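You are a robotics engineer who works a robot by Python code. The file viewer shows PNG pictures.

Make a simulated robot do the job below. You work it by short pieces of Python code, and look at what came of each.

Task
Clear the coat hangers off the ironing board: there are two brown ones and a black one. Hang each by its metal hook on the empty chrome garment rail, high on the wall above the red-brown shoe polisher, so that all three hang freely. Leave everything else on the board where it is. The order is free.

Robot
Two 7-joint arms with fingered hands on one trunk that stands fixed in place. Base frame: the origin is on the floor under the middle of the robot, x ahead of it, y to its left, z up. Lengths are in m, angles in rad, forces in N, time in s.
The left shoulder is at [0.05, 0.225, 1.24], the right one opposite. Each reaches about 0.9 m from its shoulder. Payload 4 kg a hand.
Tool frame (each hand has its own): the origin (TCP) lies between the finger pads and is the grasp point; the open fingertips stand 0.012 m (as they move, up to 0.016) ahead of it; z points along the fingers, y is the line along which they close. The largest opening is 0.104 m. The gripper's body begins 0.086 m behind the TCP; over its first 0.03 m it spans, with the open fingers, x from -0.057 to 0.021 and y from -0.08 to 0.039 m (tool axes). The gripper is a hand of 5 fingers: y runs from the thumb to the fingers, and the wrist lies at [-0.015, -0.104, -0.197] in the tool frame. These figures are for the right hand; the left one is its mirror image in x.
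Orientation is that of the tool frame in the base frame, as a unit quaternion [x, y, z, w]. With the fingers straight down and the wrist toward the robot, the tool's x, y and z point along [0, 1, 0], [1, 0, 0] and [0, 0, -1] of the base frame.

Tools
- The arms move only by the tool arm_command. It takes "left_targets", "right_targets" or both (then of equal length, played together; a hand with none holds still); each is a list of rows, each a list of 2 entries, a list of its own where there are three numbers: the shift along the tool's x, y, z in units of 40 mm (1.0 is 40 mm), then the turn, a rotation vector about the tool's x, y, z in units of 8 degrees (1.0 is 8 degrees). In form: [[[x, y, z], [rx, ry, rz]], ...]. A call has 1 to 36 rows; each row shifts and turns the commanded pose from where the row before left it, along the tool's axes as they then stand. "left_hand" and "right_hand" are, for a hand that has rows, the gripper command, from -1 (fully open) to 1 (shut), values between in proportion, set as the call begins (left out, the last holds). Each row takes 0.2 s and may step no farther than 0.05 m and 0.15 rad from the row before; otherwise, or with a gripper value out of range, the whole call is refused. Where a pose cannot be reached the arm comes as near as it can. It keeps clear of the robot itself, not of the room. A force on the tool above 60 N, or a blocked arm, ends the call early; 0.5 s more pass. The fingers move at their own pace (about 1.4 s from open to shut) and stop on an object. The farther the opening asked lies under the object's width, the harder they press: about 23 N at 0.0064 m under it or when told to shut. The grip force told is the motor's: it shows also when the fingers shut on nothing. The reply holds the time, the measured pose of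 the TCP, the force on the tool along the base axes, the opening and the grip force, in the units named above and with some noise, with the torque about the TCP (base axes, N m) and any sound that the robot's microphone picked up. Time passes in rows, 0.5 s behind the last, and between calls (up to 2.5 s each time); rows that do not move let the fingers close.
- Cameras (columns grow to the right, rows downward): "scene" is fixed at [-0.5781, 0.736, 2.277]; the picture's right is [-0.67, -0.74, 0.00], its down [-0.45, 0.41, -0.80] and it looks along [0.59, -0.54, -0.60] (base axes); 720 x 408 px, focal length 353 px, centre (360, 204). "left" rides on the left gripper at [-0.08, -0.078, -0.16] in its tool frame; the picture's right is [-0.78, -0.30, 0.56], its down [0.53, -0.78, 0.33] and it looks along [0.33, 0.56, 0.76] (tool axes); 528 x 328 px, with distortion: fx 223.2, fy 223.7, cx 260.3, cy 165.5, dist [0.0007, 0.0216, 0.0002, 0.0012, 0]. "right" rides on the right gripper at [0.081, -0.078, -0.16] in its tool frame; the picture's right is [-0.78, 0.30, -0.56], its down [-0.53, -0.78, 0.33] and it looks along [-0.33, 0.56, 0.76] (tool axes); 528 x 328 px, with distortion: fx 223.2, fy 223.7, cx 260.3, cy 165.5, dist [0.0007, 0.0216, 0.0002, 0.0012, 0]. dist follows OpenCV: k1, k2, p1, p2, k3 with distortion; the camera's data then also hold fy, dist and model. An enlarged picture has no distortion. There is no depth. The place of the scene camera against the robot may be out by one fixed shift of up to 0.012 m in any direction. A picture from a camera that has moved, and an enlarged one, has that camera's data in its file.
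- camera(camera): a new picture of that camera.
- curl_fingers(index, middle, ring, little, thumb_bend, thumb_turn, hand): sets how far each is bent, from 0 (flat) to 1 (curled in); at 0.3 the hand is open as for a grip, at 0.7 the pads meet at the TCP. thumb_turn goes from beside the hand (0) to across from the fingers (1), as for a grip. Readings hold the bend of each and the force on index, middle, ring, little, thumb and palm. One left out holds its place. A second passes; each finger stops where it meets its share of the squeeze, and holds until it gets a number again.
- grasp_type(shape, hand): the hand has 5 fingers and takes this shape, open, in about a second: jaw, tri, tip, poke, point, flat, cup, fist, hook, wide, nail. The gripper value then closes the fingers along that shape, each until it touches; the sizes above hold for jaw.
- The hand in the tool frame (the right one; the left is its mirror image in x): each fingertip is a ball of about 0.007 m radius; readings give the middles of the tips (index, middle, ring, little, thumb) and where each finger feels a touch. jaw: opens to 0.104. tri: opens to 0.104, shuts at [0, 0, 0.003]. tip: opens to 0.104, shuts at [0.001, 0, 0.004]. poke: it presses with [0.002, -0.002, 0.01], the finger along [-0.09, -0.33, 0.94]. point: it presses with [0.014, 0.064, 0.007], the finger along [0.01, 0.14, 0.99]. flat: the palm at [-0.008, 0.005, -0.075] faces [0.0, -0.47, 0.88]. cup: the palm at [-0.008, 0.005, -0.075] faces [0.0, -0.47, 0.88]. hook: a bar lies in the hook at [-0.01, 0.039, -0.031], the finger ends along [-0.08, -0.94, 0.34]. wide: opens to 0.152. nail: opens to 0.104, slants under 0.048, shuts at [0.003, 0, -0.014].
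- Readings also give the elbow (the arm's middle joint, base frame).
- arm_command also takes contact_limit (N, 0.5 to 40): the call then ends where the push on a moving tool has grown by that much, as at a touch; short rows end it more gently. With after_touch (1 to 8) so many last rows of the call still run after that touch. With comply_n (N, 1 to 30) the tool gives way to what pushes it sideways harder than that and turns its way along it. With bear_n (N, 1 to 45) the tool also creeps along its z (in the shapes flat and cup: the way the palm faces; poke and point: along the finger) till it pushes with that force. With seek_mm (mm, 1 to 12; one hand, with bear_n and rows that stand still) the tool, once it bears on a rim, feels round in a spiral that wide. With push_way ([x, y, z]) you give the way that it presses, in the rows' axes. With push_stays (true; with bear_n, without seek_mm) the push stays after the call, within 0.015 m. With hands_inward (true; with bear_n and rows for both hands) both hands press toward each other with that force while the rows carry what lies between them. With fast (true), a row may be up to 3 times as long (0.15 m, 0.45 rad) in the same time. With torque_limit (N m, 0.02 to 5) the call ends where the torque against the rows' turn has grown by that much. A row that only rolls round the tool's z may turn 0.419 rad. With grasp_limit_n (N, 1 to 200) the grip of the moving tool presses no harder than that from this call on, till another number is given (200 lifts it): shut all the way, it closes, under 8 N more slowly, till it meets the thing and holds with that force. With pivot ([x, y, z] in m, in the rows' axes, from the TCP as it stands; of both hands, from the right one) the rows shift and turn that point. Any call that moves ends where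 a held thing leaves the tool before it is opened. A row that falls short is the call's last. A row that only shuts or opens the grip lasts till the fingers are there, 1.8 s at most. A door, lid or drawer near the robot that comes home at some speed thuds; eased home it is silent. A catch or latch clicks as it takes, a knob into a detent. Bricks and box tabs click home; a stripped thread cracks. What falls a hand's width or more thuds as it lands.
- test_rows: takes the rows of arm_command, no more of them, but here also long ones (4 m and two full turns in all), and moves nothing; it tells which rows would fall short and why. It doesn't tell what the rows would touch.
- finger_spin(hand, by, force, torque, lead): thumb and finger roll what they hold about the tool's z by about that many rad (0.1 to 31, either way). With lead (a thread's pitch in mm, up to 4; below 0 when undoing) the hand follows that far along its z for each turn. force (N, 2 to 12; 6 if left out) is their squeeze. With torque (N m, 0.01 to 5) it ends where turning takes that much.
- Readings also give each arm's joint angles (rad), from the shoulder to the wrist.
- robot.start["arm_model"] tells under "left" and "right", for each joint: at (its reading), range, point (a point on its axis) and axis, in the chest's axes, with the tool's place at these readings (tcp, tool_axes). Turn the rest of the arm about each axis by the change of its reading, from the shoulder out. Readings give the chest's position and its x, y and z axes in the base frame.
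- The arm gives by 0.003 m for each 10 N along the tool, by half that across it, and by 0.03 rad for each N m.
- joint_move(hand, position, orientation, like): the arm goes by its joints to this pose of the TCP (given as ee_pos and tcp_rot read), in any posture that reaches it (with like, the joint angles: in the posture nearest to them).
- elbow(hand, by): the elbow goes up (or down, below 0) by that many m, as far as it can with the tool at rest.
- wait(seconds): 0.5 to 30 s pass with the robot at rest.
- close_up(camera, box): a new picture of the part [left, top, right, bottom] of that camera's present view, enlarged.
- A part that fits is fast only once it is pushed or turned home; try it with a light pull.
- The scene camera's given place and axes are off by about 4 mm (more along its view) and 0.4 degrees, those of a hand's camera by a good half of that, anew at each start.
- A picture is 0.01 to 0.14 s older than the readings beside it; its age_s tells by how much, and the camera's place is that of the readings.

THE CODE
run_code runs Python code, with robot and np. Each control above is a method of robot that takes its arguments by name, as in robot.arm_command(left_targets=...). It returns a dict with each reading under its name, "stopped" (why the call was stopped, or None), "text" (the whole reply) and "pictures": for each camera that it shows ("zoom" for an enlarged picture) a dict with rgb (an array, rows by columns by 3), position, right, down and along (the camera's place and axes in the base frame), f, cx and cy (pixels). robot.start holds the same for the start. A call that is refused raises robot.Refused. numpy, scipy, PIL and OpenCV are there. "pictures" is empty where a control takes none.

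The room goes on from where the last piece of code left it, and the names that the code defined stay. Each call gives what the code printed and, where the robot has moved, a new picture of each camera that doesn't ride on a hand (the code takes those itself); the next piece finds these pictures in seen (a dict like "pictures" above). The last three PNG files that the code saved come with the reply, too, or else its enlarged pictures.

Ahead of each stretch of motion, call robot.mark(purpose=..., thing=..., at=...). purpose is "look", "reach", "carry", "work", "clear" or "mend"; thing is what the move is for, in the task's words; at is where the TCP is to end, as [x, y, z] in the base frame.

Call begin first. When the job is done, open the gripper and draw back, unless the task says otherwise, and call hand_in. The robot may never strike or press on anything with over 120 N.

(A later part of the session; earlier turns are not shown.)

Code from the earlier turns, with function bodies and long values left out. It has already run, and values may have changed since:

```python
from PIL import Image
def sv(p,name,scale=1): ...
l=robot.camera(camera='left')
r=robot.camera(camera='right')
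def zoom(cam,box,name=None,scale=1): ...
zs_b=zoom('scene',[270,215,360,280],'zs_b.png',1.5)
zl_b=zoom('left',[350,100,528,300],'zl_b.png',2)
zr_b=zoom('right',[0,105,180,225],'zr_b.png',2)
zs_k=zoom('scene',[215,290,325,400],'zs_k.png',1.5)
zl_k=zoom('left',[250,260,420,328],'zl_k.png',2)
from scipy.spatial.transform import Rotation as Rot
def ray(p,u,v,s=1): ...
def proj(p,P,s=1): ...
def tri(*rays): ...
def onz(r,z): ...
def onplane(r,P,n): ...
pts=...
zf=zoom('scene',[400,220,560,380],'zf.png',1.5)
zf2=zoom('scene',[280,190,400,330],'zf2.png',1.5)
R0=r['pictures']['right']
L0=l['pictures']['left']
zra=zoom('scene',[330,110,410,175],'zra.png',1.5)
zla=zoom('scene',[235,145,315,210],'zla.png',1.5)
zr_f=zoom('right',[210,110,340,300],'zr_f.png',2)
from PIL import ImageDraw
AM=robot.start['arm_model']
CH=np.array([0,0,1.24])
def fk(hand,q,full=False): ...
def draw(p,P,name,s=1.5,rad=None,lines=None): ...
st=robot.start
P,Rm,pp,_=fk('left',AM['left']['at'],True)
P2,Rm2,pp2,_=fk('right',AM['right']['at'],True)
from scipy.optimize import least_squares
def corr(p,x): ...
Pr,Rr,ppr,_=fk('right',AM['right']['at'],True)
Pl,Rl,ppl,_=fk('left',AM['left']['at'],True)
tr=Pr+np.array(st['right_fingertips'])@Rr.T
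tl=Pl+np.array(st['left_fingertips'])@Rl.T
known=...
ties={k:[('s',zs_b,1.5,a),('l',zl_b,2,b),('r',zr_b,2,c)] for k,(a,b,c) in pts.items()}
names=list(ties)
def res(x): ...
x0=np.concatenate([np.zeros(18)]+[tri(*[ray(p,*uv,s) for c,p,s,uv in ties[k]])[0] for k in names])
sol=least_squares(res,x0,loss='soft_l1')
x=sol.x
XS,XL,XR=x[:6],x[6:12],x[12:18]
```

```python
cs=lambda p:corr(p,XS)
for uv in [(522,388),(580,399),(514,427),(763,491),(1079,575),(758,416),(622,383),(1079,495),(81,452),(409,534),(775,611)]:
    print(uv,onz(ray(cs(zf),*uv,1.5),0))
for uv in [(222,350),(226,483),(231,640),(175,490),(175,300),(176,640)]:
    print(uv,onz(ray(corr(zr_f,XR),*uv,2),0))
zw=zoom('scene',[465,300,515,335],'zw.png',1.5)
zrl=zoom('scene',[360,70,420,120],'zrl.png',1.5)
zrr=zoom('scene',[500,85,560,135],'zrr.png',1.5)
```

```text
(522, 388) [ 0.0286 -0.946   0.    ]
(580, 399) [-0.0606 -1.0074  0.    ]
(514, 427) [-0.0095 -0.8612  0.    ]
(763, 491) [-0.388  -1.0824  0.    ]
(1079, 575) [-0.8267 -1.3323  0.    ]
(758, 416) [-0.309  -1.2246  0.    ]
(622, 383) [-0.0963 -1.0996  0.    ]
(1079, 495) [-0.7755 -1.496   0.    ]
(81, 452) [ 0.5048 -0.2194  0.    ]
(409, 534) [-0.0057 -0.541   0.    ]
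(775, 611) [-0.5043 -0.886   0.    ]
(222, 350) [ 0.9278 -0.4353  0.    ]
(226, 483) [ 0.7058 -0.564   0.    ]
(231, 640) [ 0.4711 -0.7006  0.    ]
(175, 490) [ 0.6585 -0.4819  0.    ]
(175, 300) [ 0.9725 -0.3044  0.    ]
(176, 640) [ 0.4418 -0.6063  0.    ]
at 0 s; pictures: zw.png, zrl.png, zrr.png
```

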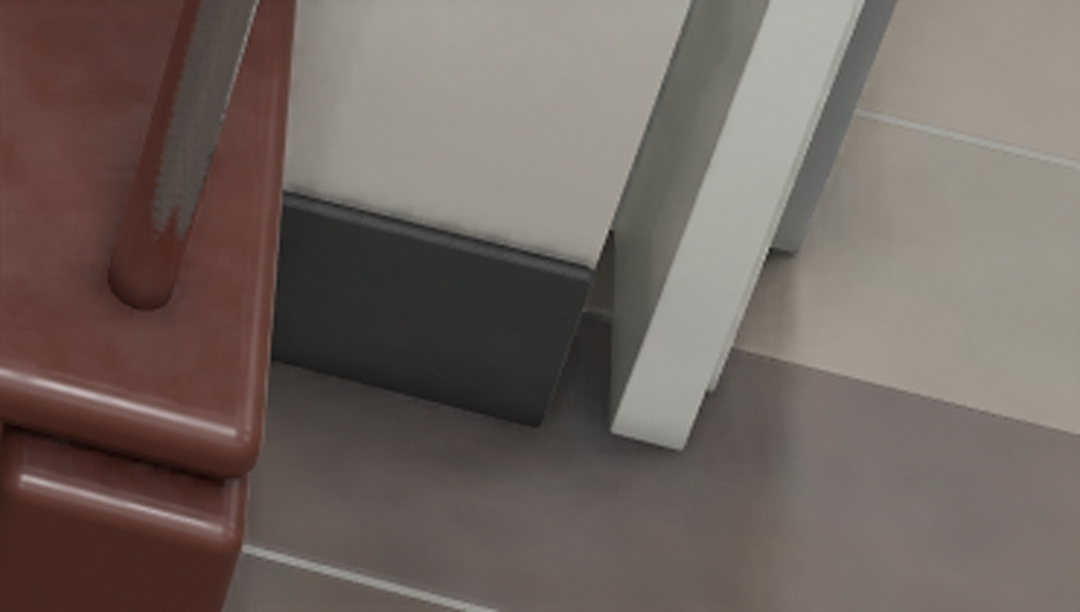

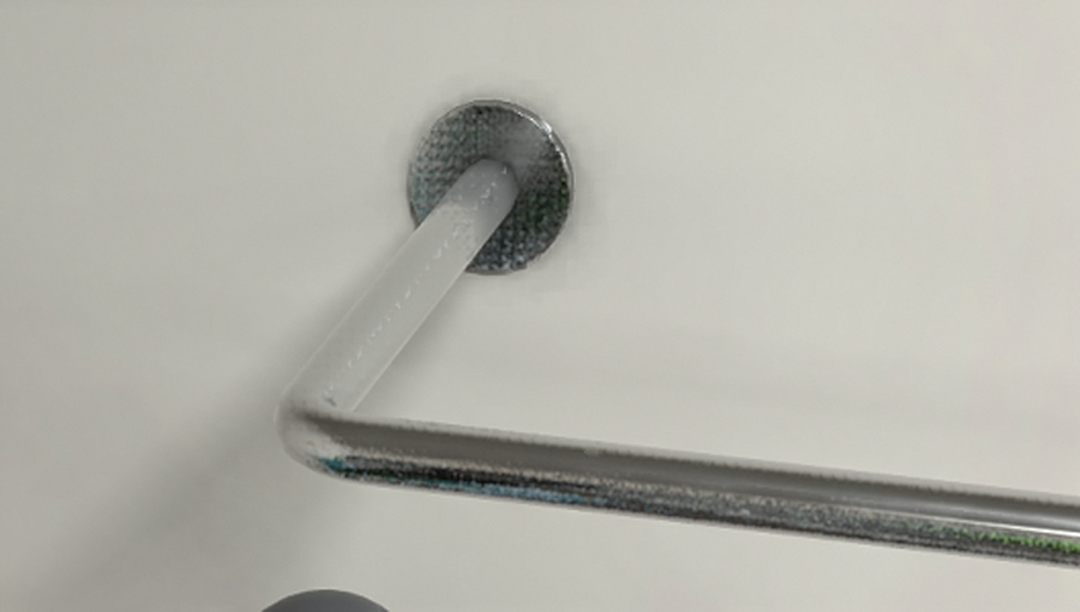

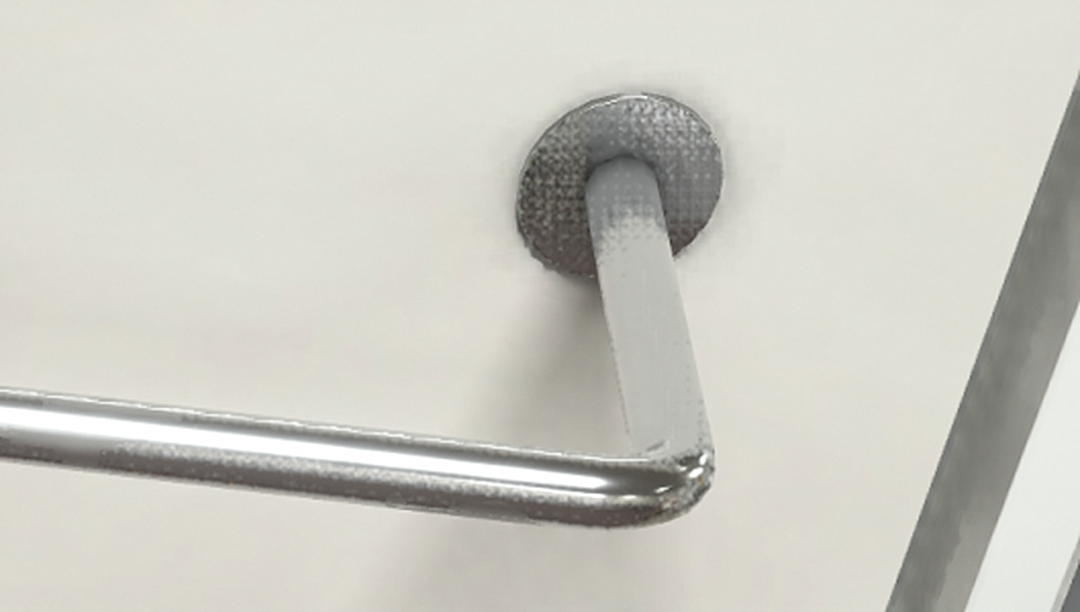

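```python
a=onz(ray(cs(zw),272,359,1.5),0);b=onz(ray(cs(zw),539,428,1.5),0);print(a,b)
c=np.array([0.9278,-0.4353,0]); d_=c-b; ang=np.arctan2(d_[1],d_[0]);print(np.degrees(ang))
ang=np.radians(30.0)
U=np.array([np.cos(ang),np.sin(ang),0]); N=np.array([-np.sin(ang),np.cos(ang),0]); Z=np.array([0,0,1.])
print('wall n', a@N,b@N,c@N)
for off in (-0.842,-0.852,-0.862):
    W=N*off
    r1=onplane(ray(cs(zrl),490,187,1.5),W+0.004*N,N); r2=onplane(ray(cs(zrr),620,187,1.5),W+0.004*N,N)
    print(off,r1,r2,r1@U,r2@U)
    z=(r1[2]+r2[2])/2
    for zz,uvs in ((zrl,[(420,419),(420,486),(1000,488),(1000,561)]),(zrr,[(20,388),(20,464),(560,452),(560,525)])):
        q=[onz(ray(cs(zz),*uv,1.5),z) for uv in uvs]
        print([np.round([p@U,p@N],4) for p in q])
    print([ (onz(ray(cs(zrl),*uv,1.5),z)@U) for uv in [(380,315)]],[ (onz(ray(cs(zrr),*uv,1.5),z)@U) for uv in [(653,340)]])
# black hanger
for nm,uv in dict(apex=(438,239),endR=(676,67),endL=(408,535),neck=(387,227),h1=(358,238),h2=(336,230),h3=(336,207),h4=(359,193),tip=(377,197),bar1=(681,84),bar2=(430,524)).items():
    print(nm,onz(ray(cs(zs_k),*uv,1.5),0.942))
for uv in [(459,101),(378,219),(643,303),(711,177)]: print('box',onz(ray(cs(zs_k),*uv,1.5),0.936))
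for nm,uv in dict(apex=(668,282),endR=(1001,103),endL=(675,607),bar1=(1007,125),bar2=(697,598)).items():
    print('top',nm,onz(ray(corr(zl_b,XL),*uv,2),0.952))
for nm,uv in dict(apex=(668,233),endR=(984,51),endL=(672,539),bar1=(992,70),bar2=(696,530)).items():
    print('bot',nm,onz(ray(corr(zl_b,XL),*uv,2),0.941))
```

```text
[ 0.0357 -0.9492  0.    ] [-0.0592 -1.0033  0.    ]
29.91780607153296
wall n -0.8398988359664036 -0.8392472289887819 -0.8408808582673661
-0.842 [ 0.6827 -0.5735  1.6815] [ 0.0618 -0.9319  1.6813] 0.3044875806028183 -0.4124163558836793
[array([ 0.2645, -0.5802]), array([ 0.2477, -0.5184]), array([ 0.0489, -0.5773]), array([ 0.0384, -0.5124])]
[array([-0.2032, -0.577 ]), array([-0.2052, -0.5123]), array([-0.376 , -0.5748]), array([-0.3724, -0.5144])]
[np.float64(0.30796748646166616)] [np.float64(-0.41273850615423086)]
-0.852 [ 0.6898 -0.5809  1.6781] [ 0.0654 -0.9414  1.6779] 0.30694070466003703 -0.41402944768850747
[array([ 0.2668, -0.5887]), array([ 0.2498, -0.5265]), array([ 0.0499, -0.5858]), array([ 0.0393, -0.5206])]
[array([-0.2036, -0.5856]), array([-0.2057, -0.5205]), array([-0.3774, -0.5833]), array([-0.3738, -0.5226])]
[np.float64(0.3104403482378195)] [np.float64(-0.4143534251669643)]
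-0.862 [ 0.6969 -0.5884  1.6747] [ 0.069  -0.9509  1.6744] 0.30939382871725535 -0.4156425394933354
[array([ 0.269 , -0.5973]), array([ 0.252 , -0.5347]), array([ 0.0509, -0.5943]), array([ 0.0403, -0.5287])]
[array([-0.2041, -0.5941]), array([-0.2061, -0.5286]), array([-0.3788, -0.5918]), array([-0.3752, -0.5307])]
[np.float64(0.3129132100139731)] [np.float64(-0.41596834417969747)]
apex [0.3893 0.5    0.942 ]
endR [0.4009 0.2753 0.942 ]
endL [0.1999 0.6245 0.942 ]
neck [0.4252 0.524  0.942 ]
h1 [0.4315 0.545  0.942 ]
h2 [0.4493 0.5543 0.942 ]
h3 [0.4682 0.5451 0.942 ]
h4 [0.4676 0.5261 0.942 ]
tip [0.4548 0.5173 0.942 ]
bar1 [0.3838 0.2818 0.942 ]
bar2 [0.1966 0.6099 0.942 ]
box [0.4971 0.424  0.936 ]
box [0.4409 0.5249 0.936 ]
box [0.2415 0.4117 0.936 ]
box [0.2976 0.3121 0.936 ]
top apex [0.6256 0.069  0.952 ]
top endR [ 0.6325 -0.1574  0.952 ]
top endL [0.4344 0.1903 0.952 ]
top bar1 [ 0.6182 -0.1495  0.952 ]
top bar2 [0.435  0.1752 0.952 ]
bot apex [0.6619 0.0457 0.941 ]
bot endR [ 0.6719 -0.181   0.941 ]
bot endL [0.4711 0.1686 0.941 ]
bot bar1 [ 0.6577 -0.1747  0.941 ]
bot bar2 [0.471 0.152 0.941]
at 0 s; pictures: none, as the robot has not moved
```

```python
zh1=zoom('right',[35,108,105,160],'zh1.png',2)
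zh2=zoom('scene',[222,318,262,345],'zh2.png',1.5)
zh3=zoom('left',[362,145,422,195],'zh3.png',2)
```

```text
at 0 s; pictures: zh1.png, zh2.png, zh3.png
```

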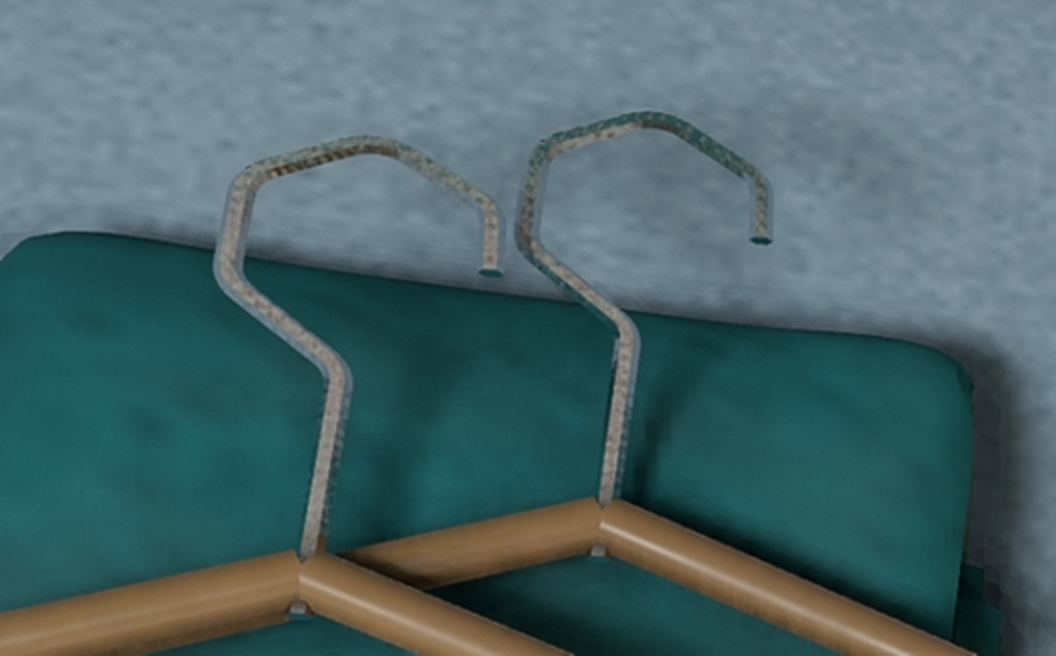

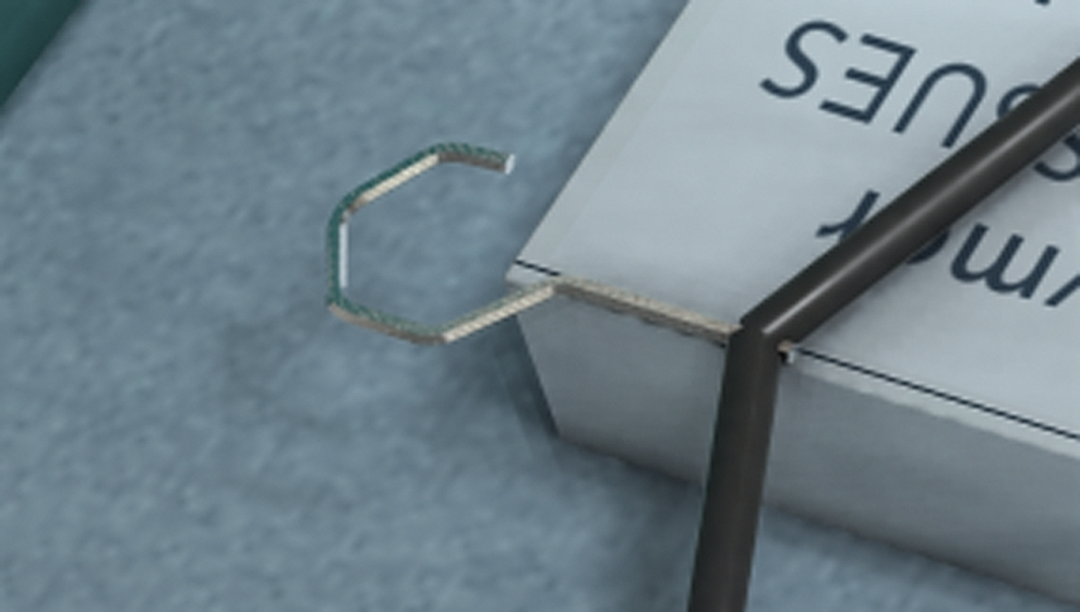

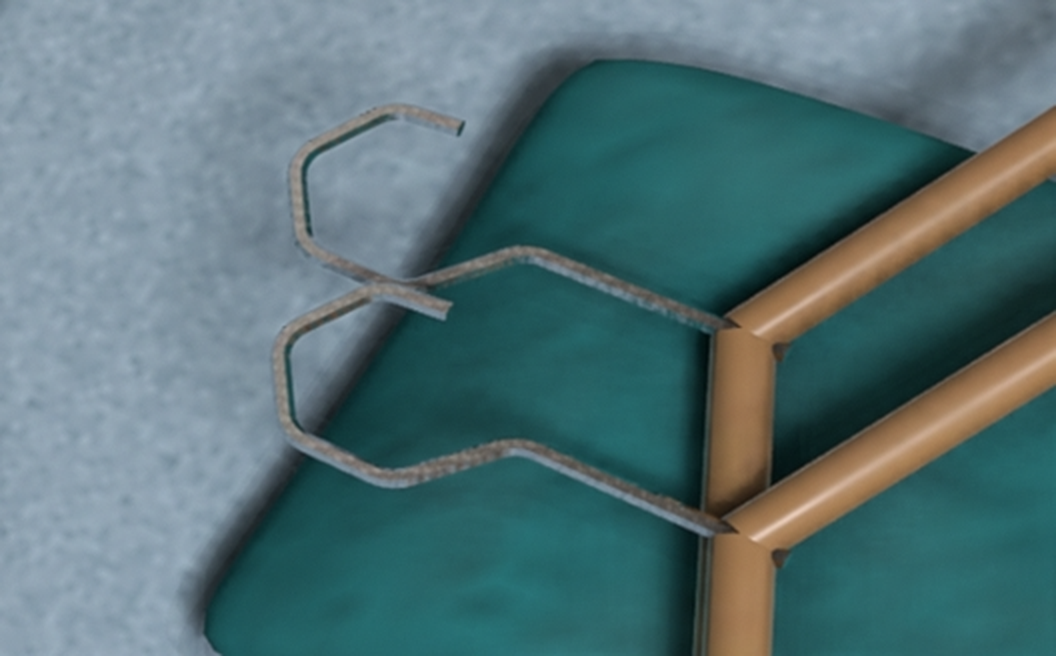

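```python
B=np.stack([U,N,Z],1)
rm=lambda P:np.asarray(P)@B      # base->room
bs=lambda p:np.asarray(p)@B.T    # room->base
topR=[(304,580),(338,370),(227,272),(243,176),(375,143),(490,203),(491,271)]
topL=[(752,541),(517,447),(393,480),(290,436),(285,335),(380,288),(448,311)]
botR=[(603,523),(628,335),(526,245),(543,150),(655,119),(760,178),(762,240)]
botL=[(752,334),(524,254),(402,286),(303,246),(301,156),(395,109),(462,128)]
for nm,A_,B_,z in (('top',topR,topL,0.951),('bot',botR,botL,0.940)):
    for a,b in zip(A_,B_):
        ra=ray(corr(zh1,XR),*a,2);rb=ray(corr(zh3,XL),*b,2)
        print(nm,rm(tri(ra,rb)[0]),rm(onz(ra,z)),rm(onz(rb,z)))
for uv in [(759,337),(557,287),(437,337),(337,305),(341,211),(441,150),(510,163)]:
    print('blk',rm(onz(ray(cs(zh2),*uv,1.5),0.942)))
# tube diameters
print(np.linalg.norm(onz(ray(corr(zh3,XL),711,600,2),.952)-onz(ray(corr(zh3,XL),776,600,2),.952)), np.linalg.norm(onz(ray(cs(zh2),699,520,1.5),.942)-onz(ray(cs(zh2),758,525,1.5),.942)))
# shoe polisher post
b0=ray(cs(zf),493,370,1.5); t0=ray(cs(zf),575,68,1.5)
for z in (0.25,0.3,0.35): 
    p=onz(b0,z); print(rm(p), rm(onplane(t0,p,N)))
# iron handle, board corners
print('iron',rm(tri(ray(cs(zf2),481,97,1.5),ray(corr(zr_f,XR),254,177,2))[0]))
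for z in (0.86,0.88,0.90):
  print([rm(onz(ray(cs(zs_b),*uv,1.5),z)) for uv in [(300,128),(825,240)]],[rm(onz(ray(corr(zr_b,XR),*uv,2),z)) for uv in [(885,40),(880,625)]])
print('towel',[rm(onz(ray(corr(zl_b,XL),*uv,2),0.93)) for uv in [(630,163),(960,280),(847,473),(533,303)]])
```

```text
top [ 0.5745 -0.2523  0.9537] [ 0.576  -0.2521  0.951 ] [ 0.5744 -0.2526  0.951 ]
top [ 0.6183 -0.2515  0.9502] [ 0.6186 -0.2519  0.951 ] [ 0.6176 -0.2509  0.951 ]
top [ 0.634  -0.2345  0.9534] [ 0.6361 -0.2345  0.951 ] [ 0.6337 -0.2345  0.951 ]
top [ 0.6555 -0.2341  0.9514] [ 0.6563 -0.2342  0.951 ] [ 0.6551 -0.2338  0.951 ]
top [ 0.6657 -0.2522  0.9539] [ 0.6671 -0.2517  0.951 ] [ 0.6667 -0.2529  0.951 ]
top [ 0.6555 -0.2697  0.9537] [ 0.6576 -0.2697  0.951 ] [ 0.6556 -0.27    0.951 ]
top [ 0.6424 -0.2712  0.9513] [ 0.643  -0.2714  0.951 ] [ 0.642 -0.271  0.951]
bot [ 0.5949 -0.2922  0.9436] [ 0.5969 -0.2921  0.94  ] [ 0.5951 -0.2929  0.94  ]
bot [ 0.6391 -0.2918  0.9373] [ 0.638  -0.2921  0.94  ] [ 0.6383 -0.291   0.94  ]
bot [ 0.6549 -0.2747  0.9404] [ 0.655  -0.2746  0.94  ] [ 0.6552 -0.2749  0.94  ]
bot [ 0.6769 -0.2749  0.9393] [ 0.6766 -0.2751  0.94  ] [ 0.6766 -0.2747  0.94  ]
bot [ 0.6861 -0.2921  0.9427] [ 0.6875 -0.2918  0.94  ] [ 0.6871 -0.2929  0.94  ]
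bot [ 0.6755 -0.3098  0.9422] [ 0.6774 -0.3099  0.94  ] [ 0.6756 -0.3101  0.94  ]
bot [ 0.6621 -0.3113  0.941 ] [ 0.6631 -0.3115  0.94  ] [ 0.6619 -0.3113  0.94  ]
blk [0.5872 0.2381 0.942 ]
blk [0.6294 0.2404 0.942 ]
blk [0.645  0.2565 0.942 ]
blk [0.667  0.2564 0.942 ]
blk [0.678  0.2387 0.942 ]
blk [0.6673 0.2213 0.942 ]
blk [0.653  0.2198 0.942 ]
0.010333492928515205 0.011197165035520264
[-0.3626 -0.6632  0.25  ] [-0.3547 -0.6632  0.9622]
[-0.3569 -0.6242  0.3   ] [-0.3491 -0.6242  0.9947]
[-0.3511 -0.5851  0.35  ] [-0.3435 -0.5851  1.0272]
iron [ 0.5714 -0.5716  0.9921]
[array([ 0.7973, -0.5048,  0.86  ]), array([ 0.4339, -0.5072,  0.86  ])] [array([ 0.7988, -0.4924,  0.86  ]), array([ 0.4256, -0.4934,  0.86  ])]
[array([ 0.7843, -0.4847,  0.88  ]), array([ 0.426, -0.487,  0.88 ])] [array([ 0.7861, -0.4887,  0.88  ]), array([ 0.4229, -0.4897,  0.88  ])]
[array([ 0.7713, -0.4647,  0.9   ]), array([ 0.4181, -0.4669,  0.9   ])] [array([ 0.7734, -0.485 ,  0.9   ]), array([ 0.4202, -0.4859,  0.9   ])]
towel [array([ 0.6504, -0.3384,  0.93  ]), array([ 0.4385, -0.3373,  0.93  ]), array([ 0.4344, -0.1889,  0.93  ]), array([ 0.6564, -0.1947,  0.93  ])]
at 0 s; pictures: none, as the robot has not moved
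```

```python
def rotm(ax,deg): return Rot.from_rotvec(np.array(ax,float)/np.linalg.norm(ax)*np.radians(deg)).as_matrix()
def ik(hand,P,Rm,q0,elbow=None,w=0.0):
    lo,hi=np.array(AM[hand]['range']).T
    def f(q):
        p,R_,pp,_=fk(hand,q,True)
        o=[(p-P),0.2*Rot.from_matrix(R_@Rm.T).as_rotvec(),1e-3*(q-q0)]
        if elbow is not None: o.append(w*(pp[3]-elbow))
        return np.concatenate(o)
    s=least_squares(f,np.clip(q0,lo+0.031,hi-0.031),bounds=(lo+0.03,hi-0.03))
    p,R_,pp,_=fk(hand,s.x,True)
    return s.x,np.linalg.norm(p-P),np.linalg.norm(Rot.from_matrix(R_@Rm.T).as_rotvec()),pp
def swivel(hand,P,Rm,n=24):
    # all elbow places for a pose
    sg=1 if hand=='left' else -1
    S=np.array([0.05,0.225*sg,1.24]); Wr=P+Rm@np.array([0.015*sg,-0.1044,-0.1973])
    _,_,pp,_=fk(hand,AM[hand]['at'],True); a=np.linalg.norm(pp[3]-pp[1]);b=np.linalg.norm(pp[5]-pp[3])
    D=np.linalg.norm(Wr-S); 
    if D>a+b: return D,[]
    e=(Wr-S)/D; t=(a*a-b*b+D*D)/(2*D); rr=np.sqrt(max(a*a-t*t,0))
    d=-Z+e*(e@Z); d/=np.linalg.norm(d); o=np.cross(e,d)*sg
    out=[]
    for th in np.linspace(-90,180,10):
        E=S+e*t+rr*(np.cos(np.radians(th))*d+np.sin(np.radians(th))*o)
        best=None
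        for q0 in (AM[hand]['at'],[0.8,0.4,-0.5,1.5,0,-0.8,0],[0.8,0.4,-0.5,1.5,0,0.8,0],[0.8,0.4,0,1.5,-1.5,-1,1.5],[0.8,0.4,0,1.5,1.5,-1,-1.5]):
            q,ep,er,pp=ik(hand,P,Rm,np.array(q0,float),E,0.3)
            if ep<0.002 and er<0.01 and np.linalg.norm(pp[3]-E)<0.01: out.append((th,q,rm(E)))
    return D,out
Rdown=np.stack([N,U,-Z],1); Rhang=np.stack([N,Z,U],1)
_,_,pp,_=fk('right',AM['right']['at'],True);print(np.linalg.norm(pp[3]-pp[1]),np.linalg.norm(pp[5]-pp[3]))
import time;t=time.time()
def show(hand,p,Rm):
    D,o=swivel(hand,bs(p),Rm); print(hand,p,'D',round(D,3))
    seen_=set()
    for th,q,E in o:
        k=(th,np.sign(q[5]))
        if k in seen_: continue
        seen_.add(k); print('   ',th,np.round(q,2),np.round(E,2))
show('right',[0.462,-0.25,0.952],Rdown)
for u in (0.22,0.06): show('right',[u,-0.555,1.488],Rhang)
print(time.time()-t)
```

```text
0.35058449766069233 0.33055578954240084
right [0.462, -0.25, 0.952] D 0.439
    0.0 [ 0.43 -0.18 -0.38  1.86  0.06 -1.69 -0.08] [ 0.11 -0.24  0.94]
    30.0 [ 0.64  0.16 -0.71  1.86  0.39 -1.59  0.34] [ 0.1  -0.37  0.97]
    60.0 [ 0.98  0.41 -1.14  1.86  0.66 -1.37  0.71] [ 0.11 -0.47  1.06]
    90.0 [ 1.42  0.48 -1.67  1.86  0.85 -1.07  1.05] [ 0.13 -0.5   1.19]
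    120.0 [ 1.84  0.34 -2.17  1.86  0.93 -0.73  1.39] [ 0.16 -0.47  1.32]
    150.0 [ 2.12  0.07 -2.54  1.86  0.82 -0.42  1.86] [ 0.19 -0.38  1.41]
right [0.22, -0.555, 1.488] D 0.389
    -60.0 [ 1.39 -0.03  0.95  2.04  0.96 -1.75 -0.5 ] [ 0.23 -0.4   1.19]
    -60.0 [ 1.39 -0.03  0.95  2.04 -2.18  1.75  2.64] [ 0.23 -0.4   1.19]
    -30.0 [ 1.07  0.27  0.7   2.04  1.21 -1.34 -0.29] [ 0.14 -0.46  1.09]
    -30.0 [ 1.07  0.27  0.69  2.04 -1.93  1.34  2.85] [ 0.14 -0.46  1.09]
    0.0 [ 0.8   0.63  0.52  2.04  1.41 -0.9  -0.16] [ 0.01 -0.51  1.06]
    0.0 [ 0.8   0.62  0.52  2.04 -1.72  0.9   2.97] [ 0.01 -0.51  1.06]
    30.0 [ 0.51  1.01  0.44  2.04  1.64 -0.44 -0.13] [-0.13 -0.53  1.09]
    60.0 [ 2.92  1.75 -2.31  2.04  0.43  0.09  1.33] [-0.24 -0.52  1.19]
    90.0 [ 0.83  1.88 -0.53  2.04  1.54  0.51  0.45] [-0.29 -0.48  1.32]
    120.0 [ 0.4   2.27 -0.45  2.04  1.76  0.96  0.51] [-0.27 -0.42  1.45]
right [0.06, -0.555, 1.488] D 0.385
    -60.0 [ 1.37  0.41  1.03  2.06  1.31 -1.86 -0.13] [ 0.12 -0.51  1.19]
    -30.0 [ 0.95  0.65  0.96  2.06  1.56 -1.41 -0.07] [ 0.01 -0.53  1.09]
    0.0 [ 0.44  0.89  1.02  2.06  1.84 -0.95 -0.14] [-0.13 -0.51  1.06]
    30.0 [ 2.85  2.08 -1.79  2.06  2.35 -0.55 -0.47] [-0.26 -0.47  1.09]
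    30.0 [-0.29  1.07  1.35  2.06 -0.79  0.55  2.67] [-0.26 -0.47  1.09]
    90.0 [ 1.25  2.28 -1.    2.06  1.12  0.75  1.07] [-0.38 -0.36  1.32]
    120.0 [ 0.76  2.53 -0.96  2.06  1.46  1.2   0.92] [-0.34 -0.31  1.45]
16.32819700241089
at 0 s; pictures: none, as the robot has not moved
```

```python
def quat(Rm): return Rot.from_matrix(Rm).as_quat()
CMD={h:[fk(h,AM[h]['at'])[0],fk(h,AM[h]['at'])[1]] for h in ('left','right')}
def rows_from(P0,R0,poses):
    rows=[]
    for P,Rm in poses:
        rows.append([list(map(float,R0.T@(P-P0)/0.04)),list(map(float,Rot.from_matrix(R0.T@Rm).as_rotvec()/np.radians(8)))])
        P0,R0=P,Rm
    return rows
def test(hand,poses):
    r_=robot.test_rows(**{hand+'_targets':rows_from(*CMD[hand],poses)}); print(r_['text']); return r_
for n_,tilt,yaw in ((0.10,22,0),(0.10,10,0),(0.10,0,0),(0.28,45,0),(0.13,30,0)):
    Rm=rotm(U,tilt)@Rdown
    print(n_,tilt,rm(Rm[:,2]))
    test('right',[(bs([0.474,n_,1.1]),Rm),(bs([0.474,n_,0.942]),Rm)])
for d,tilt,u in ((0.05,25,0.22),(0.1,45,0.22),(0.15,45,0.22),(0.15,60,0.22),(0.15,60,0.1)):
    Rm=rotm(Z,-tilt)@Rhang
    print(d,tilt,u,rm(Rm[:,2]))
    test('left',[(bs([0.4,0,1.35]),Rm),(bs([u,-0.555+d,1.488]),Rm)])
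```

```text
0.1 22 [ 0.      0.3746 -0.9272]
every row is in reach
right fingertips at the last pose, as now bent (base frame): [[0.407, 0.358, 0.942], [0.416, 0.346, 0.934], [0.425, 0.331, 0.932], [0.433, 0.311, 0.944], [0.309, 0.295, 0.94]]
0.1 10 [-0.      0.1736 -0.9848]
every row is in reach
right fingertips at the last pose, as now bent (base frame): [[0.408, 0.358, 0.94], [0.417, 0.344, 0.936], [0.425, 0.329, 0.937], [0.433, 0.313, 0.953], [0.309, 0.294, 0.94]]
0.1 0 [ 0.  0. -1.]
right hand would fall short: row 1, 2 (row 1: the arm would meet the robot's body; short by 0.015 m and 0.017 rad; no clear posture reaches the last pose from here; it does with the tool turned by [0.07, 0.244, 0.0] rad about the base axes)
right fingertips at the last pose, as now bent (base frame): [[0.408, 0.358, 0.939], [0.417, 0.344, 0.938], [0.426, 0.329, 0.942], [0.431, 0.315, 0.961], [0.309, 0.294, 0.94]]
0.28 45 [ 0.      0.7071 -0.7071]
right hand would fall short: row 1, 2 (row 1: joint 2 at its end (1 is at the shoulder); short by 0.073 m and 0.087 rad; no clear posture reaches the last pose from here)
right fingertips at the last pose, as now bent (base frame): [[0.318, 0.514, 0.944], [0.324, 0.505, 0.932], [0.332, 0.492, 0.922], [0.342, 0.47, 0.925], [0.219, 0.451, 0.941]]
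0.13 30 [ 0.     0.5   -0.866]
every row is in reach
right fingertips at the last pose, as now bent (base frame): [[0.392, 0.384, 0.943], [0.4, 0.373, 0.933], [0.409, 0.358, 0.928], [0.418, 0.338, 0.937], [0.294, 0.321, 0.94]]
0.05 25 0.22 [ 0.9063 -0.4226  0.    ]
left hand would fall short: row 1, 2 (row 1: joint 4 at its end (1 is at the shoulder); short by 0.093 m and 0.681 rad; no clear posture reaches the last pose from here)
left fingertips at the last pose, as now bent (base frame): [[0.447, -0.333, 1.546], [0.446, -0.316, 1.547], [0.441, -0.3, 1.548], [0.42, -0.286, 1.545], [0.445, -0.327, 1.429]]
0.1 45 0.22 [ 0.7071 -0.7071  0.    ]
left hand would fall short: row 1, 2 (row 1: joint 4 at its end (1 is at the shoulder); short by 0.091 m and 0.663 rad; no clear posture reaches the last pose from here)
left fingertips at the last pose, as now bent (base frame): [[0.419, -0.291, 1.546], [0.425, -0.274, 1.547], [0.425, -0.257, 1.548], [0.411, -0.238, 1.545], [0.42, -0.285, 1.429]]
0.15 45 0.22 [ 0.7071 -0.7071  0.    ]
left hand would fall short: row 1, 2 (row 1: joint 4 at its end (1 is at the shoulder); short by 0.091 m and 0.663 rad; another posture of the arm reaches the last pose)
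left fingertips at the last pose, as now bent (base frame): [[0.394, -0.247, 1.546], [0.4, -0.231, 1.547], [0.4, -0.214, 1.548], [0.386, -0.194, 1.545], [0.395, -0.241, 1.429]]
0.15 60 0.22 [ 0.5   -0.866  0.   ]
left hand would fall short: row 1, 2 (row 1: joint 4 at its end (1 is at the shoulder); short by 0.084 m and 0.628 rad; another posture of the arm reaches the last pose)
left fingertips at the last pose, as now bent (base frame): [[0.393, -0.247, 1.546], [0.402, -0.233, 1.547], [0.407, -0.216, 1.548], [0.398, -0.194, 1.545], [0.395, -0.242, 1.429]]
0.15 60 0.1 [ 0.5   -0.866  0.   ]
left hand would fall short: row 1, 2 (row 1: joint 4 at its end (1 is at the shoulder); short by 0.084 m and 0.628 rad; no clear posture reaches the last pose from here; it does with the tool turned by [0.0, 0.0, -0.262] rad about the base axes)
left fingertips at the last pose, as now bent (base frame): [[0.289, -0.307, 1.546], [0.298, -0.293, 1.547], [0.303, -0.276, 1.548], [0.294, -0.254, 1.545], [0.291, -0.302, 1.429]]
at 0 s; pictures: scene
```

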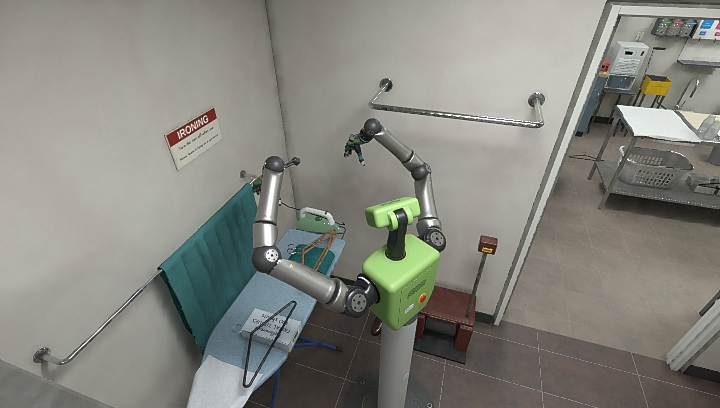

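```python
from scipy.interpolate import CubicSpline, PchipInterpolator
from scipy.spatial.transform import RotationSpline, Slerp
LAST={'r':robot.start}
def meas(h,r_=None):
    r_=r_ or LAST['r']; return np.array(r_[h+'_ee_pos']),Rot.from_quat(r_[h+'_tcp_rot']).as_matrix()
# camera mounts in the tool frame (from the fit)
MOUNT={}
for h,p,X in (('left',L0,XL),('right',R0,XR)):
    P,Rm=fk(h,AM[h]['at']); c=corr(p,X)
    MOUNT[h]={'position':Rm.T@(c['position']-P),**{k:Rm.T@c[k] for k in ('right','down','along')}}
print(MOUNT)
def hc(p,h,pose=None):
    P,Rm=pose if pose is not None else best(h)
    q=dict(p); q['position']=P+Rm@MOUNT[h]['position']
    for k in ('right','down','along'): q[k]=Rm@MOUNT[h][k]
    return q
def best(h):
    P1,R1=meas(h); P2,R2=fk(h,LAST['r'][h+'_joint angles'])
    return (P1+P2)/2,Rot.from_matrix([R1,R2]).mean().as_matrix()
def path(start,wps,vmax=0.04,wmax=0.11,nmin=3,ramp=3.0):
    Ps=np.array([start[0]]+[w[0] for w in wps]); Rs=Rot.from_matrix([start[1]]+[w[1] for w in wps])
    dl=[max(np.linalg.norm(Ps[i+1]-Ps[i])/vmax,(Rs[i].inv()*Rs[i+1]).magnitude()/wmax,1e-3) for i in range(len(wps))]
    t=np.concatenate([[0],np.cumsum(dl)]); tt=np.linspace(0,t[-1],400)
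    if len(wps)>1:
        Pf=CubicSpline(t,Ps,bc_type='natural'); Rf=RotationSpline(t,Rs)
    else:
        Pf=lambda x:Ps[0]+np.outer(np.atleast_1d(x)/t[-1],Ps[1]-Ps[0]); Rf=Slerp(t,Rs)
    PP=Pf(tt);RR=Rf(tt)
    ds=np.maximum(np.linalg.norm(np.diff(PP,axis=0),axis=1)/vmax,(RR[:-1].inv()*RR[1:]).magnitude()/wmax)
    s=np.concatenate([[0],np.cumsum(ds)])
    n=max(nmin,int(np.ceil(s[-1]+ramp-1)))
    k=np.arange(n)+0.5; v=np.minimum(1,np.minimum(k,n-k)/ramp*1.0+0.5/ramp); v=v/v.sum()*s[-1]
    ti=np.clip(np.interp(np.cumsum(v),s,tt),0,t[-1]); ti[-1]=t[-1]
    return list(zip(Pf(ti),Rf(ti).as_matrix()))
def report(r_,hs):
    print('t',r_['time'],'stopped',r_['stopped'])
    for h in hs:
        P,Rm=meas(h,r_);Pf,Rf=fk(h,r_[h+'_joint angles'])
        print(h,'room',rm(P),'err',rm(P-CMD[h][0]),np.degrees(Rot.from_matrix(CMD[h][1].T@Rm).as_rotvec()),'fk err',rm(Pf-CMD[h][0]))
        print('  F(room)',rm(r_[h+'_force']),'T',rm(r_[h+'_ft_torque']),'gap',r_[h+'_finger_gap'],'grip',r_[h+'_grasp_force'],'ff',r_[h+'_finger forces'])
        print('  q',r_[h+'_joint angles'],'elbow',rm(r_[h+'_elbow']))
    for ln in r_['text'].split('\n'):
        if not ln.startswith(('left_','right_','chest','time')) or 'touch' in ln: print('  >',ln)
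def run(right=None,left=None,**kw):
    a={}
    n=max(len(x) for x in (right,left) if x)
    for h,ps in (('right',right),('left',left)):
        if ps:
            ps=list(ps)+[ps[-1]]*(n-len(ps)); a[h+'_targets']=rows_from(*CMD[h],ps)
    r_=robot.arm_command(**a,**kw); LAST['r']=r_
    hs=[h for h,ps in (('right',right),('left',left)) if ps]
    for h,ps in (('right',right),('left',left)):
        if ps: CMD[h]=list(ps[-1]) if not r_['stopped'] else list(best(h))
    report(r_,hs); return r_
def gv(gap): return float(1-2*gap/0.104)
SL=25.6
Rsh=rotm(Z,-SL)@Rdown
sdir=bs([-np.sin(np.radians(SL)),-np.cos(np.radians(SL)),0])
G1=bs([0.5745,-0.2523,0.952])+0.07*sdir
print(G1,rm(G1))
pre=G1+0.075*Z
ps=path(CMD['right'],[(G1+0.17*Z+np.array([-0.01,-0.025,0]),Rsh),(pre,Rsh)])
print(len(ps)); test('right',ps)
robot.mark(purpose='reach',thing='upper brown coat hanger',at=[float(v) for v in G1])
r_=run(right=ps,right_hand=gv(0.036))
print(r_['right_fingertips'])
cr=hc(robot.camera(camera='right')['pictures']['right'],'right'); sv(cr,'cr.png',2)
z1=hc(zoom('right',[120,110,340,300],'z1.png',2),'right')
z2=hc(zoom('left',[360,100,528,260],'z2.png',2),'left')
```

```text
{'left': {'position': array([-0.0825, -0.0777, -0.1616]), 'right': array([-0.7781, -0.2926,  0.5558]), 'down': array([ 0.5312, -0.7787,  0.3337]), 'along': array([0.3351, 0.555 , 0.7613])}, 'right': {'position': array([ 0.0814, -0.0785, -0.1606]), 'right': array([-0.7772,  0.2977, -0.5543]), 'down': array([-0.5338, -0.7784,  0.3304]), 'along': array([-0.3331,  0.5527,  0.7639])}}
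[ 0.6291 -0.001   0.952 ] [ 0.5443 -0.3154  0.952 ]
15
every row is in reach
right fingertips at the last pose, as now bent (base frame): [[0.686, 0.009, 1.024], [0.689, -0.008, 1.023], [0.69, -0.025, 1.027], [0.689, -0.04, 1.046], [0.57, -0.006, 1.025]]
t 3.5 stopped None
right room [ 0.5433 -0.3166  1.0272] err [-0.0009 -0.0011  0.0002] [ 0.0062 -0.162   0.2658] fk err [-0.0012 -0.0003 -0.0013]
  F(room) [-0.2732 -0.0732  0.2   ] T [0.0237 0.021  0.03  ] gap 0.0352 grip 0.1 ff [0.0, 0.1, 0.0, 0.0, 0.1, 0.1]
  q [1.531, 0.342, -1.564, 1.538, 0.937, -1.304, 1.206] elbow [ 0.1727 -0.4736  1.2236]
  > right joints allow a turn about the tool's z of: [1.92, -2.269]
[[0.0054, 0.0252, 0.0046], [-0.0112, 0.0255, 0.0043], [-0.0277, 0.0258, -0.0001], [-0.0415, 0.0281, -0.0117], [0.0004, -0.0258, 0.0028]]
at 4 s; pictures: scene, cr.png, z1.png, z2.png
```

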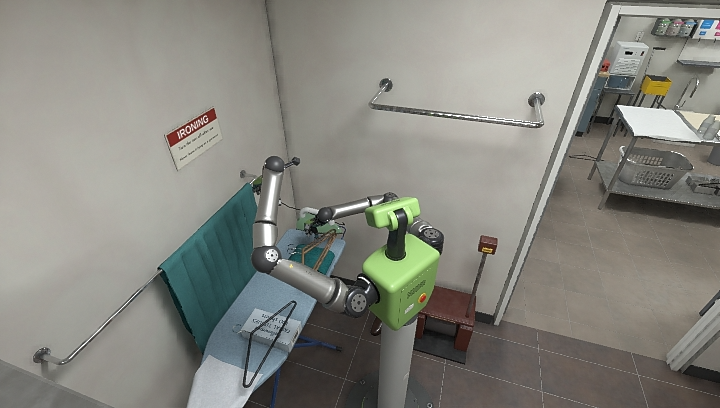

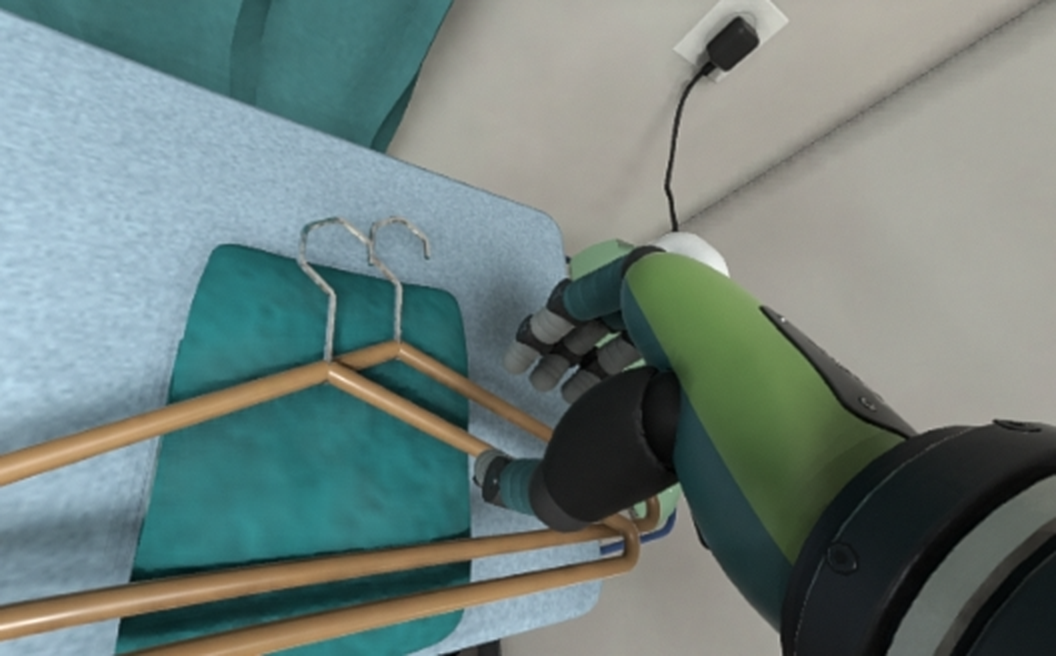

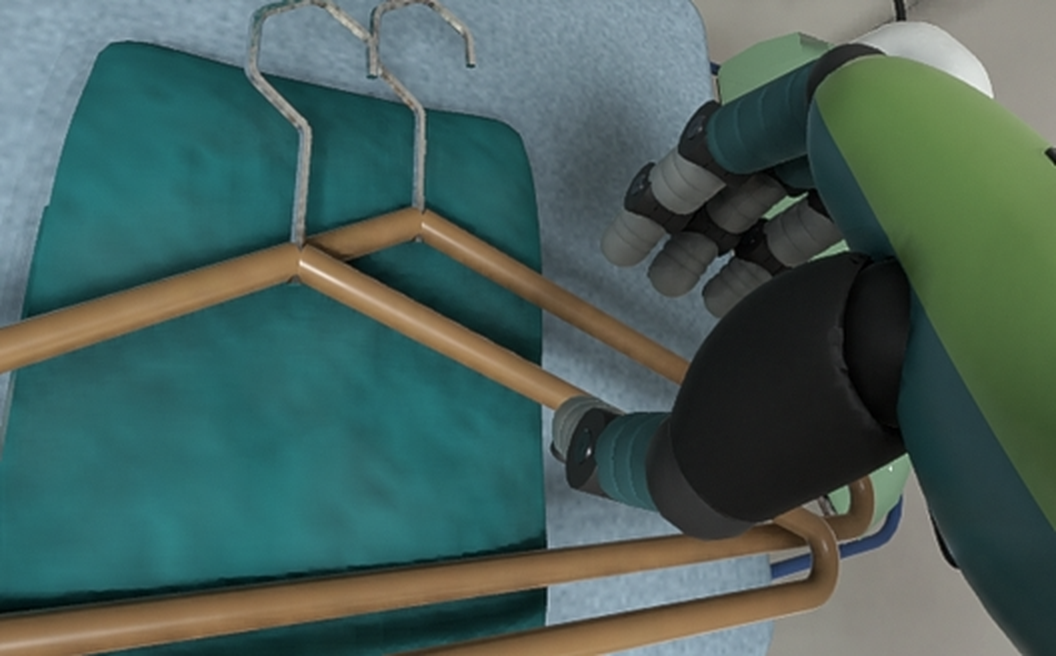

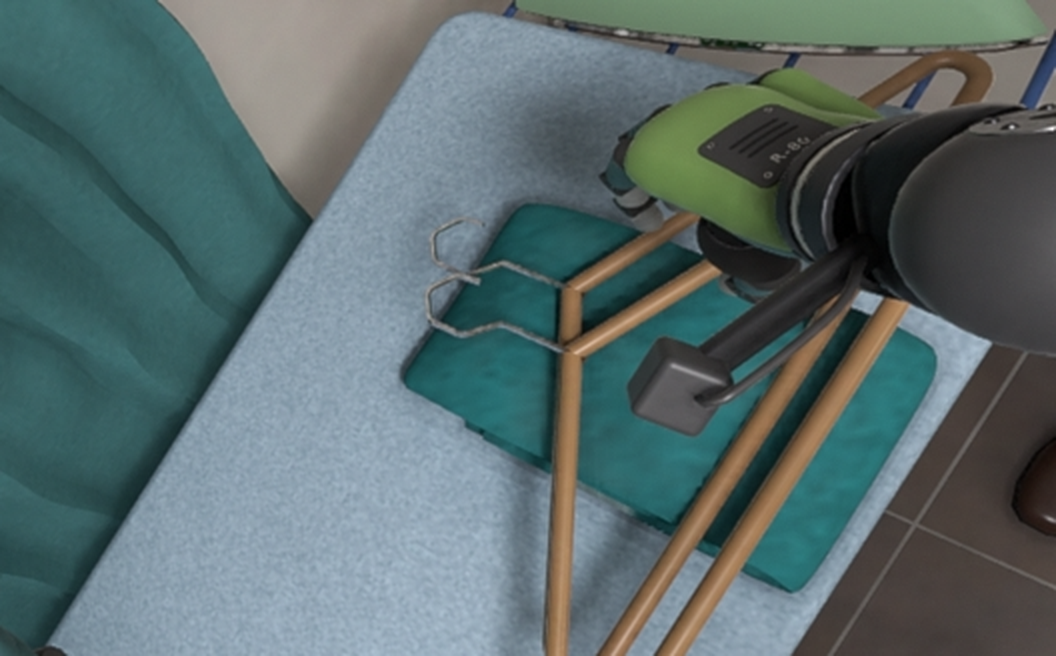

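```python
# hanger model: coordinates (n,h,w); pose = (origin, [n h w] axes)
HOOK=np.array([[0,-0.007,0],[0,0.0435,0],[0.018,0.060,0],[0.018,0.081,0],[0,0.092,0],[-0.018,0.081,0],[-0.019,0.0675,0]])
def body(sl=25.6,H=0.112,re=0.0105):
    t=np.radians(sl); hc_=-H+re; nc=(-hc_-re/np.cos(t))/np.tan(t)
    a=np.linspace(np.pi/2-t,-np.pi/2,8); arc=np.stack([nc+re*np.cos(a),hc_+re*np.sin(a),0*a],1)
    return np.vstack([[0,0,0],arc,arc[::-1]*[-1,1,1],[0,0,0]])
BODY=body()
def hl(H): return [H[0]+HOOK@H[1].T,H[0]+BODY@H[1].T]
H1=(bs([0.5745,-0.2523,0.952]),Rdown.copy()); H2=(bs([0.595,-0.2922,0.941]),Rdown.copy())
draw(z1,None,'a.png',2,lines=hl(H1)+hl(H2))
draw(corr(zl_b,XL),None,'b.png',2,lines=hl(H1)+hl(H2))
for nm,a,b,c in (('apex',(299,263),topL[0],topR[0]),('neck',(304,127),topL[1],topR[1]),('tip',(373,76),topL[6],topR[6]),('apex2',(419,224),botL[0],botR[0]),('neck2',(420,110),botL[1],botR[1]),('tip2',(470,66),botL[6],botR[6])):
    P,e=tri(ray(z1,*a,2),ray(corr(zh3,XL),*b,2),ray(corr(zh1,XR),*c,2));print(nm,rm(P),e)
P,Rm=best('right'); print(proj(z1,P+np.array(r_['right_fingertips'])@Rm.T,2))
```

```text
apex [ 0.5744 -0.2525  0.9545] [0.0006 0.0009 0.0003]
neck [ 0.6184 -0.2514  0.9517] [0.001  0.0011 0.0006]
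tip [ 0.6421 -0.2713  0.9522] [0.0003 0.0007 0.0004]
apex2 [ 0.5951 -0.2922  0.9431] [0.0003 0.0006 0.0005]
neck2 [ 0.6387 -0.2917  0.9399] [0.001  0.0007 0.0007]
tip2 [ 0.6623 -0.3112  0.9406] [0.0003 0.0006 0.0005]
[[627.1265 246.0797]
 [674.8619 275.5589]
 [729.3463 300.1545]
 [795.414  307.9857]
 [582.0637 433.2136]]
at 4 s; pictures: a.png, b.png
```

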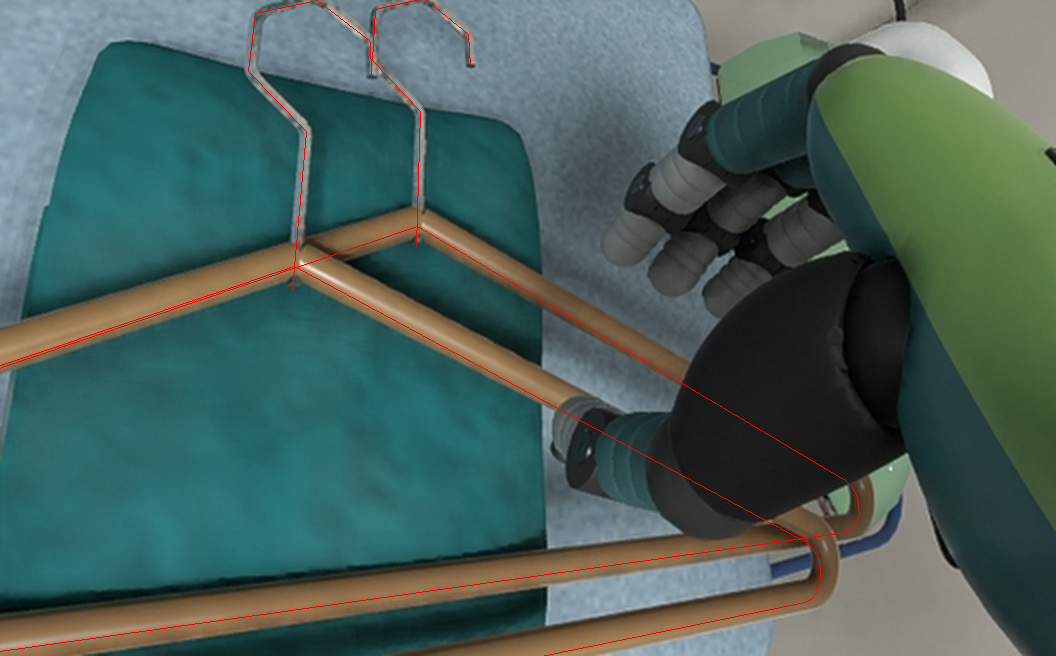

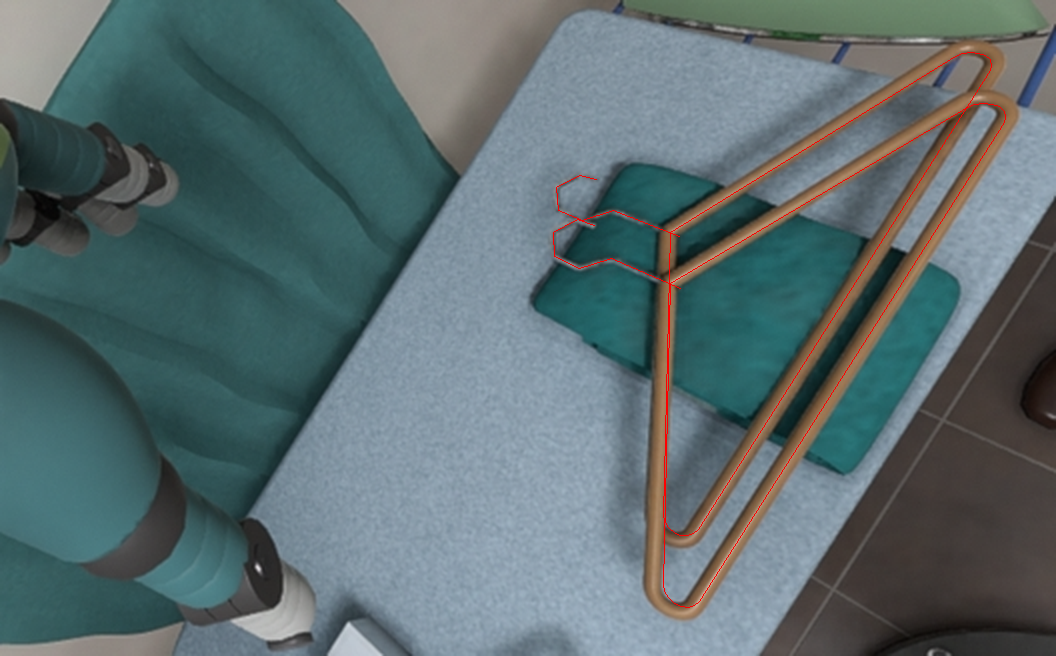

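```python
SL=24.4
BODY=body(SL,0.1105,0.013)
Rsh=rotm(Z,-SL)@Rdown
sdir=bs([-np.sin(np.radians(SL)),-np.cos(np.radians(SL)),0])
G1=bs([0.5748,-0.2523,0.952])+0.07*sdir
robot.mark(purpose='reach',thing='upper brown coat hanger',at=[float(v) for v in G1])
r_=run(right=path(CMD['right'],[(G1,Rsh)],vmax=0.018),right_hand=gv(0.028))
f=np.array(r_['right_finger forces'])
if r_['stopped'] is None and f.max()<1.0 and abs(r_['right_force'][2])<3:
    r_=run(right=[tuple(CMD['right'])],right_hand=1.0)
print(r_['right_fingertips'])
z1=hc(zoom('right',[120,90,340,300],'z1.png',2),'right')
z2=cs(zoom('scene',[280,200,360,280],'z2.png',1.5))
```

```text
t 5.3 stopped None
right room [ 0.5455 -0.3164  0.9516] err [-0.0004 -0.0004 -0.0004] [ 0.1697 -0.1539 -0.1531] fk err [ 0.0001 -0.     -0.0005]
  F(room) [0.6232 0.6794 0.    ] T [ 0.0087 -0.005  -0.02  ] gap 0.0279 grip 0.1 ff [0.0, 0.0, 0.0, 0.1, 0.1, 0.0]
  q [1.431, 0.33, -1.637, 1.491, 0.841, -1.182, 1.23] elbow [ 0.1731 -0.4676  1.1895]
  > right joints allow a turn about the tool's z of: [1.745, -2.094]
t 7.0 stopped None
right room [ 0.5452 -0.3165  0.9515] err [-0.0007 -0.0005 -0.0005] [ 0.2546 -0.2308 -0.1531] fk err [-0.      0.0001 -0.0004]
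  F(room) [0.0634 0.3098 0.3   ] T [0.0187 0.0123 0.07  ] gap 0.0039 grip 23.0 ff [0.0, 0.0, 0.0, 1.8, 0.0, 0.1]
  q [1.431, 0.33, -1.637, 1.492, 0.84, -1.183, 1.23] elbow [ 0.1731 -0.4676  1.1895]
  > right_touch: [-, -, -, [-0.0433, 0.0023, -0.0129], -]
  > right joints allow a turn about the tool's z of: [1.745, -2.094]
[[0.0091, 0.0049, 0.0018], [-0.0115, 0.0047, 0.0012], [-0.0271, 0.0045, -0.0008], [-0.0443, 0.0062, -0.0123], [0.0003, 0.0006, -0.0004]]
at 7 s; pictures: scene, z1.png, z2.png
```

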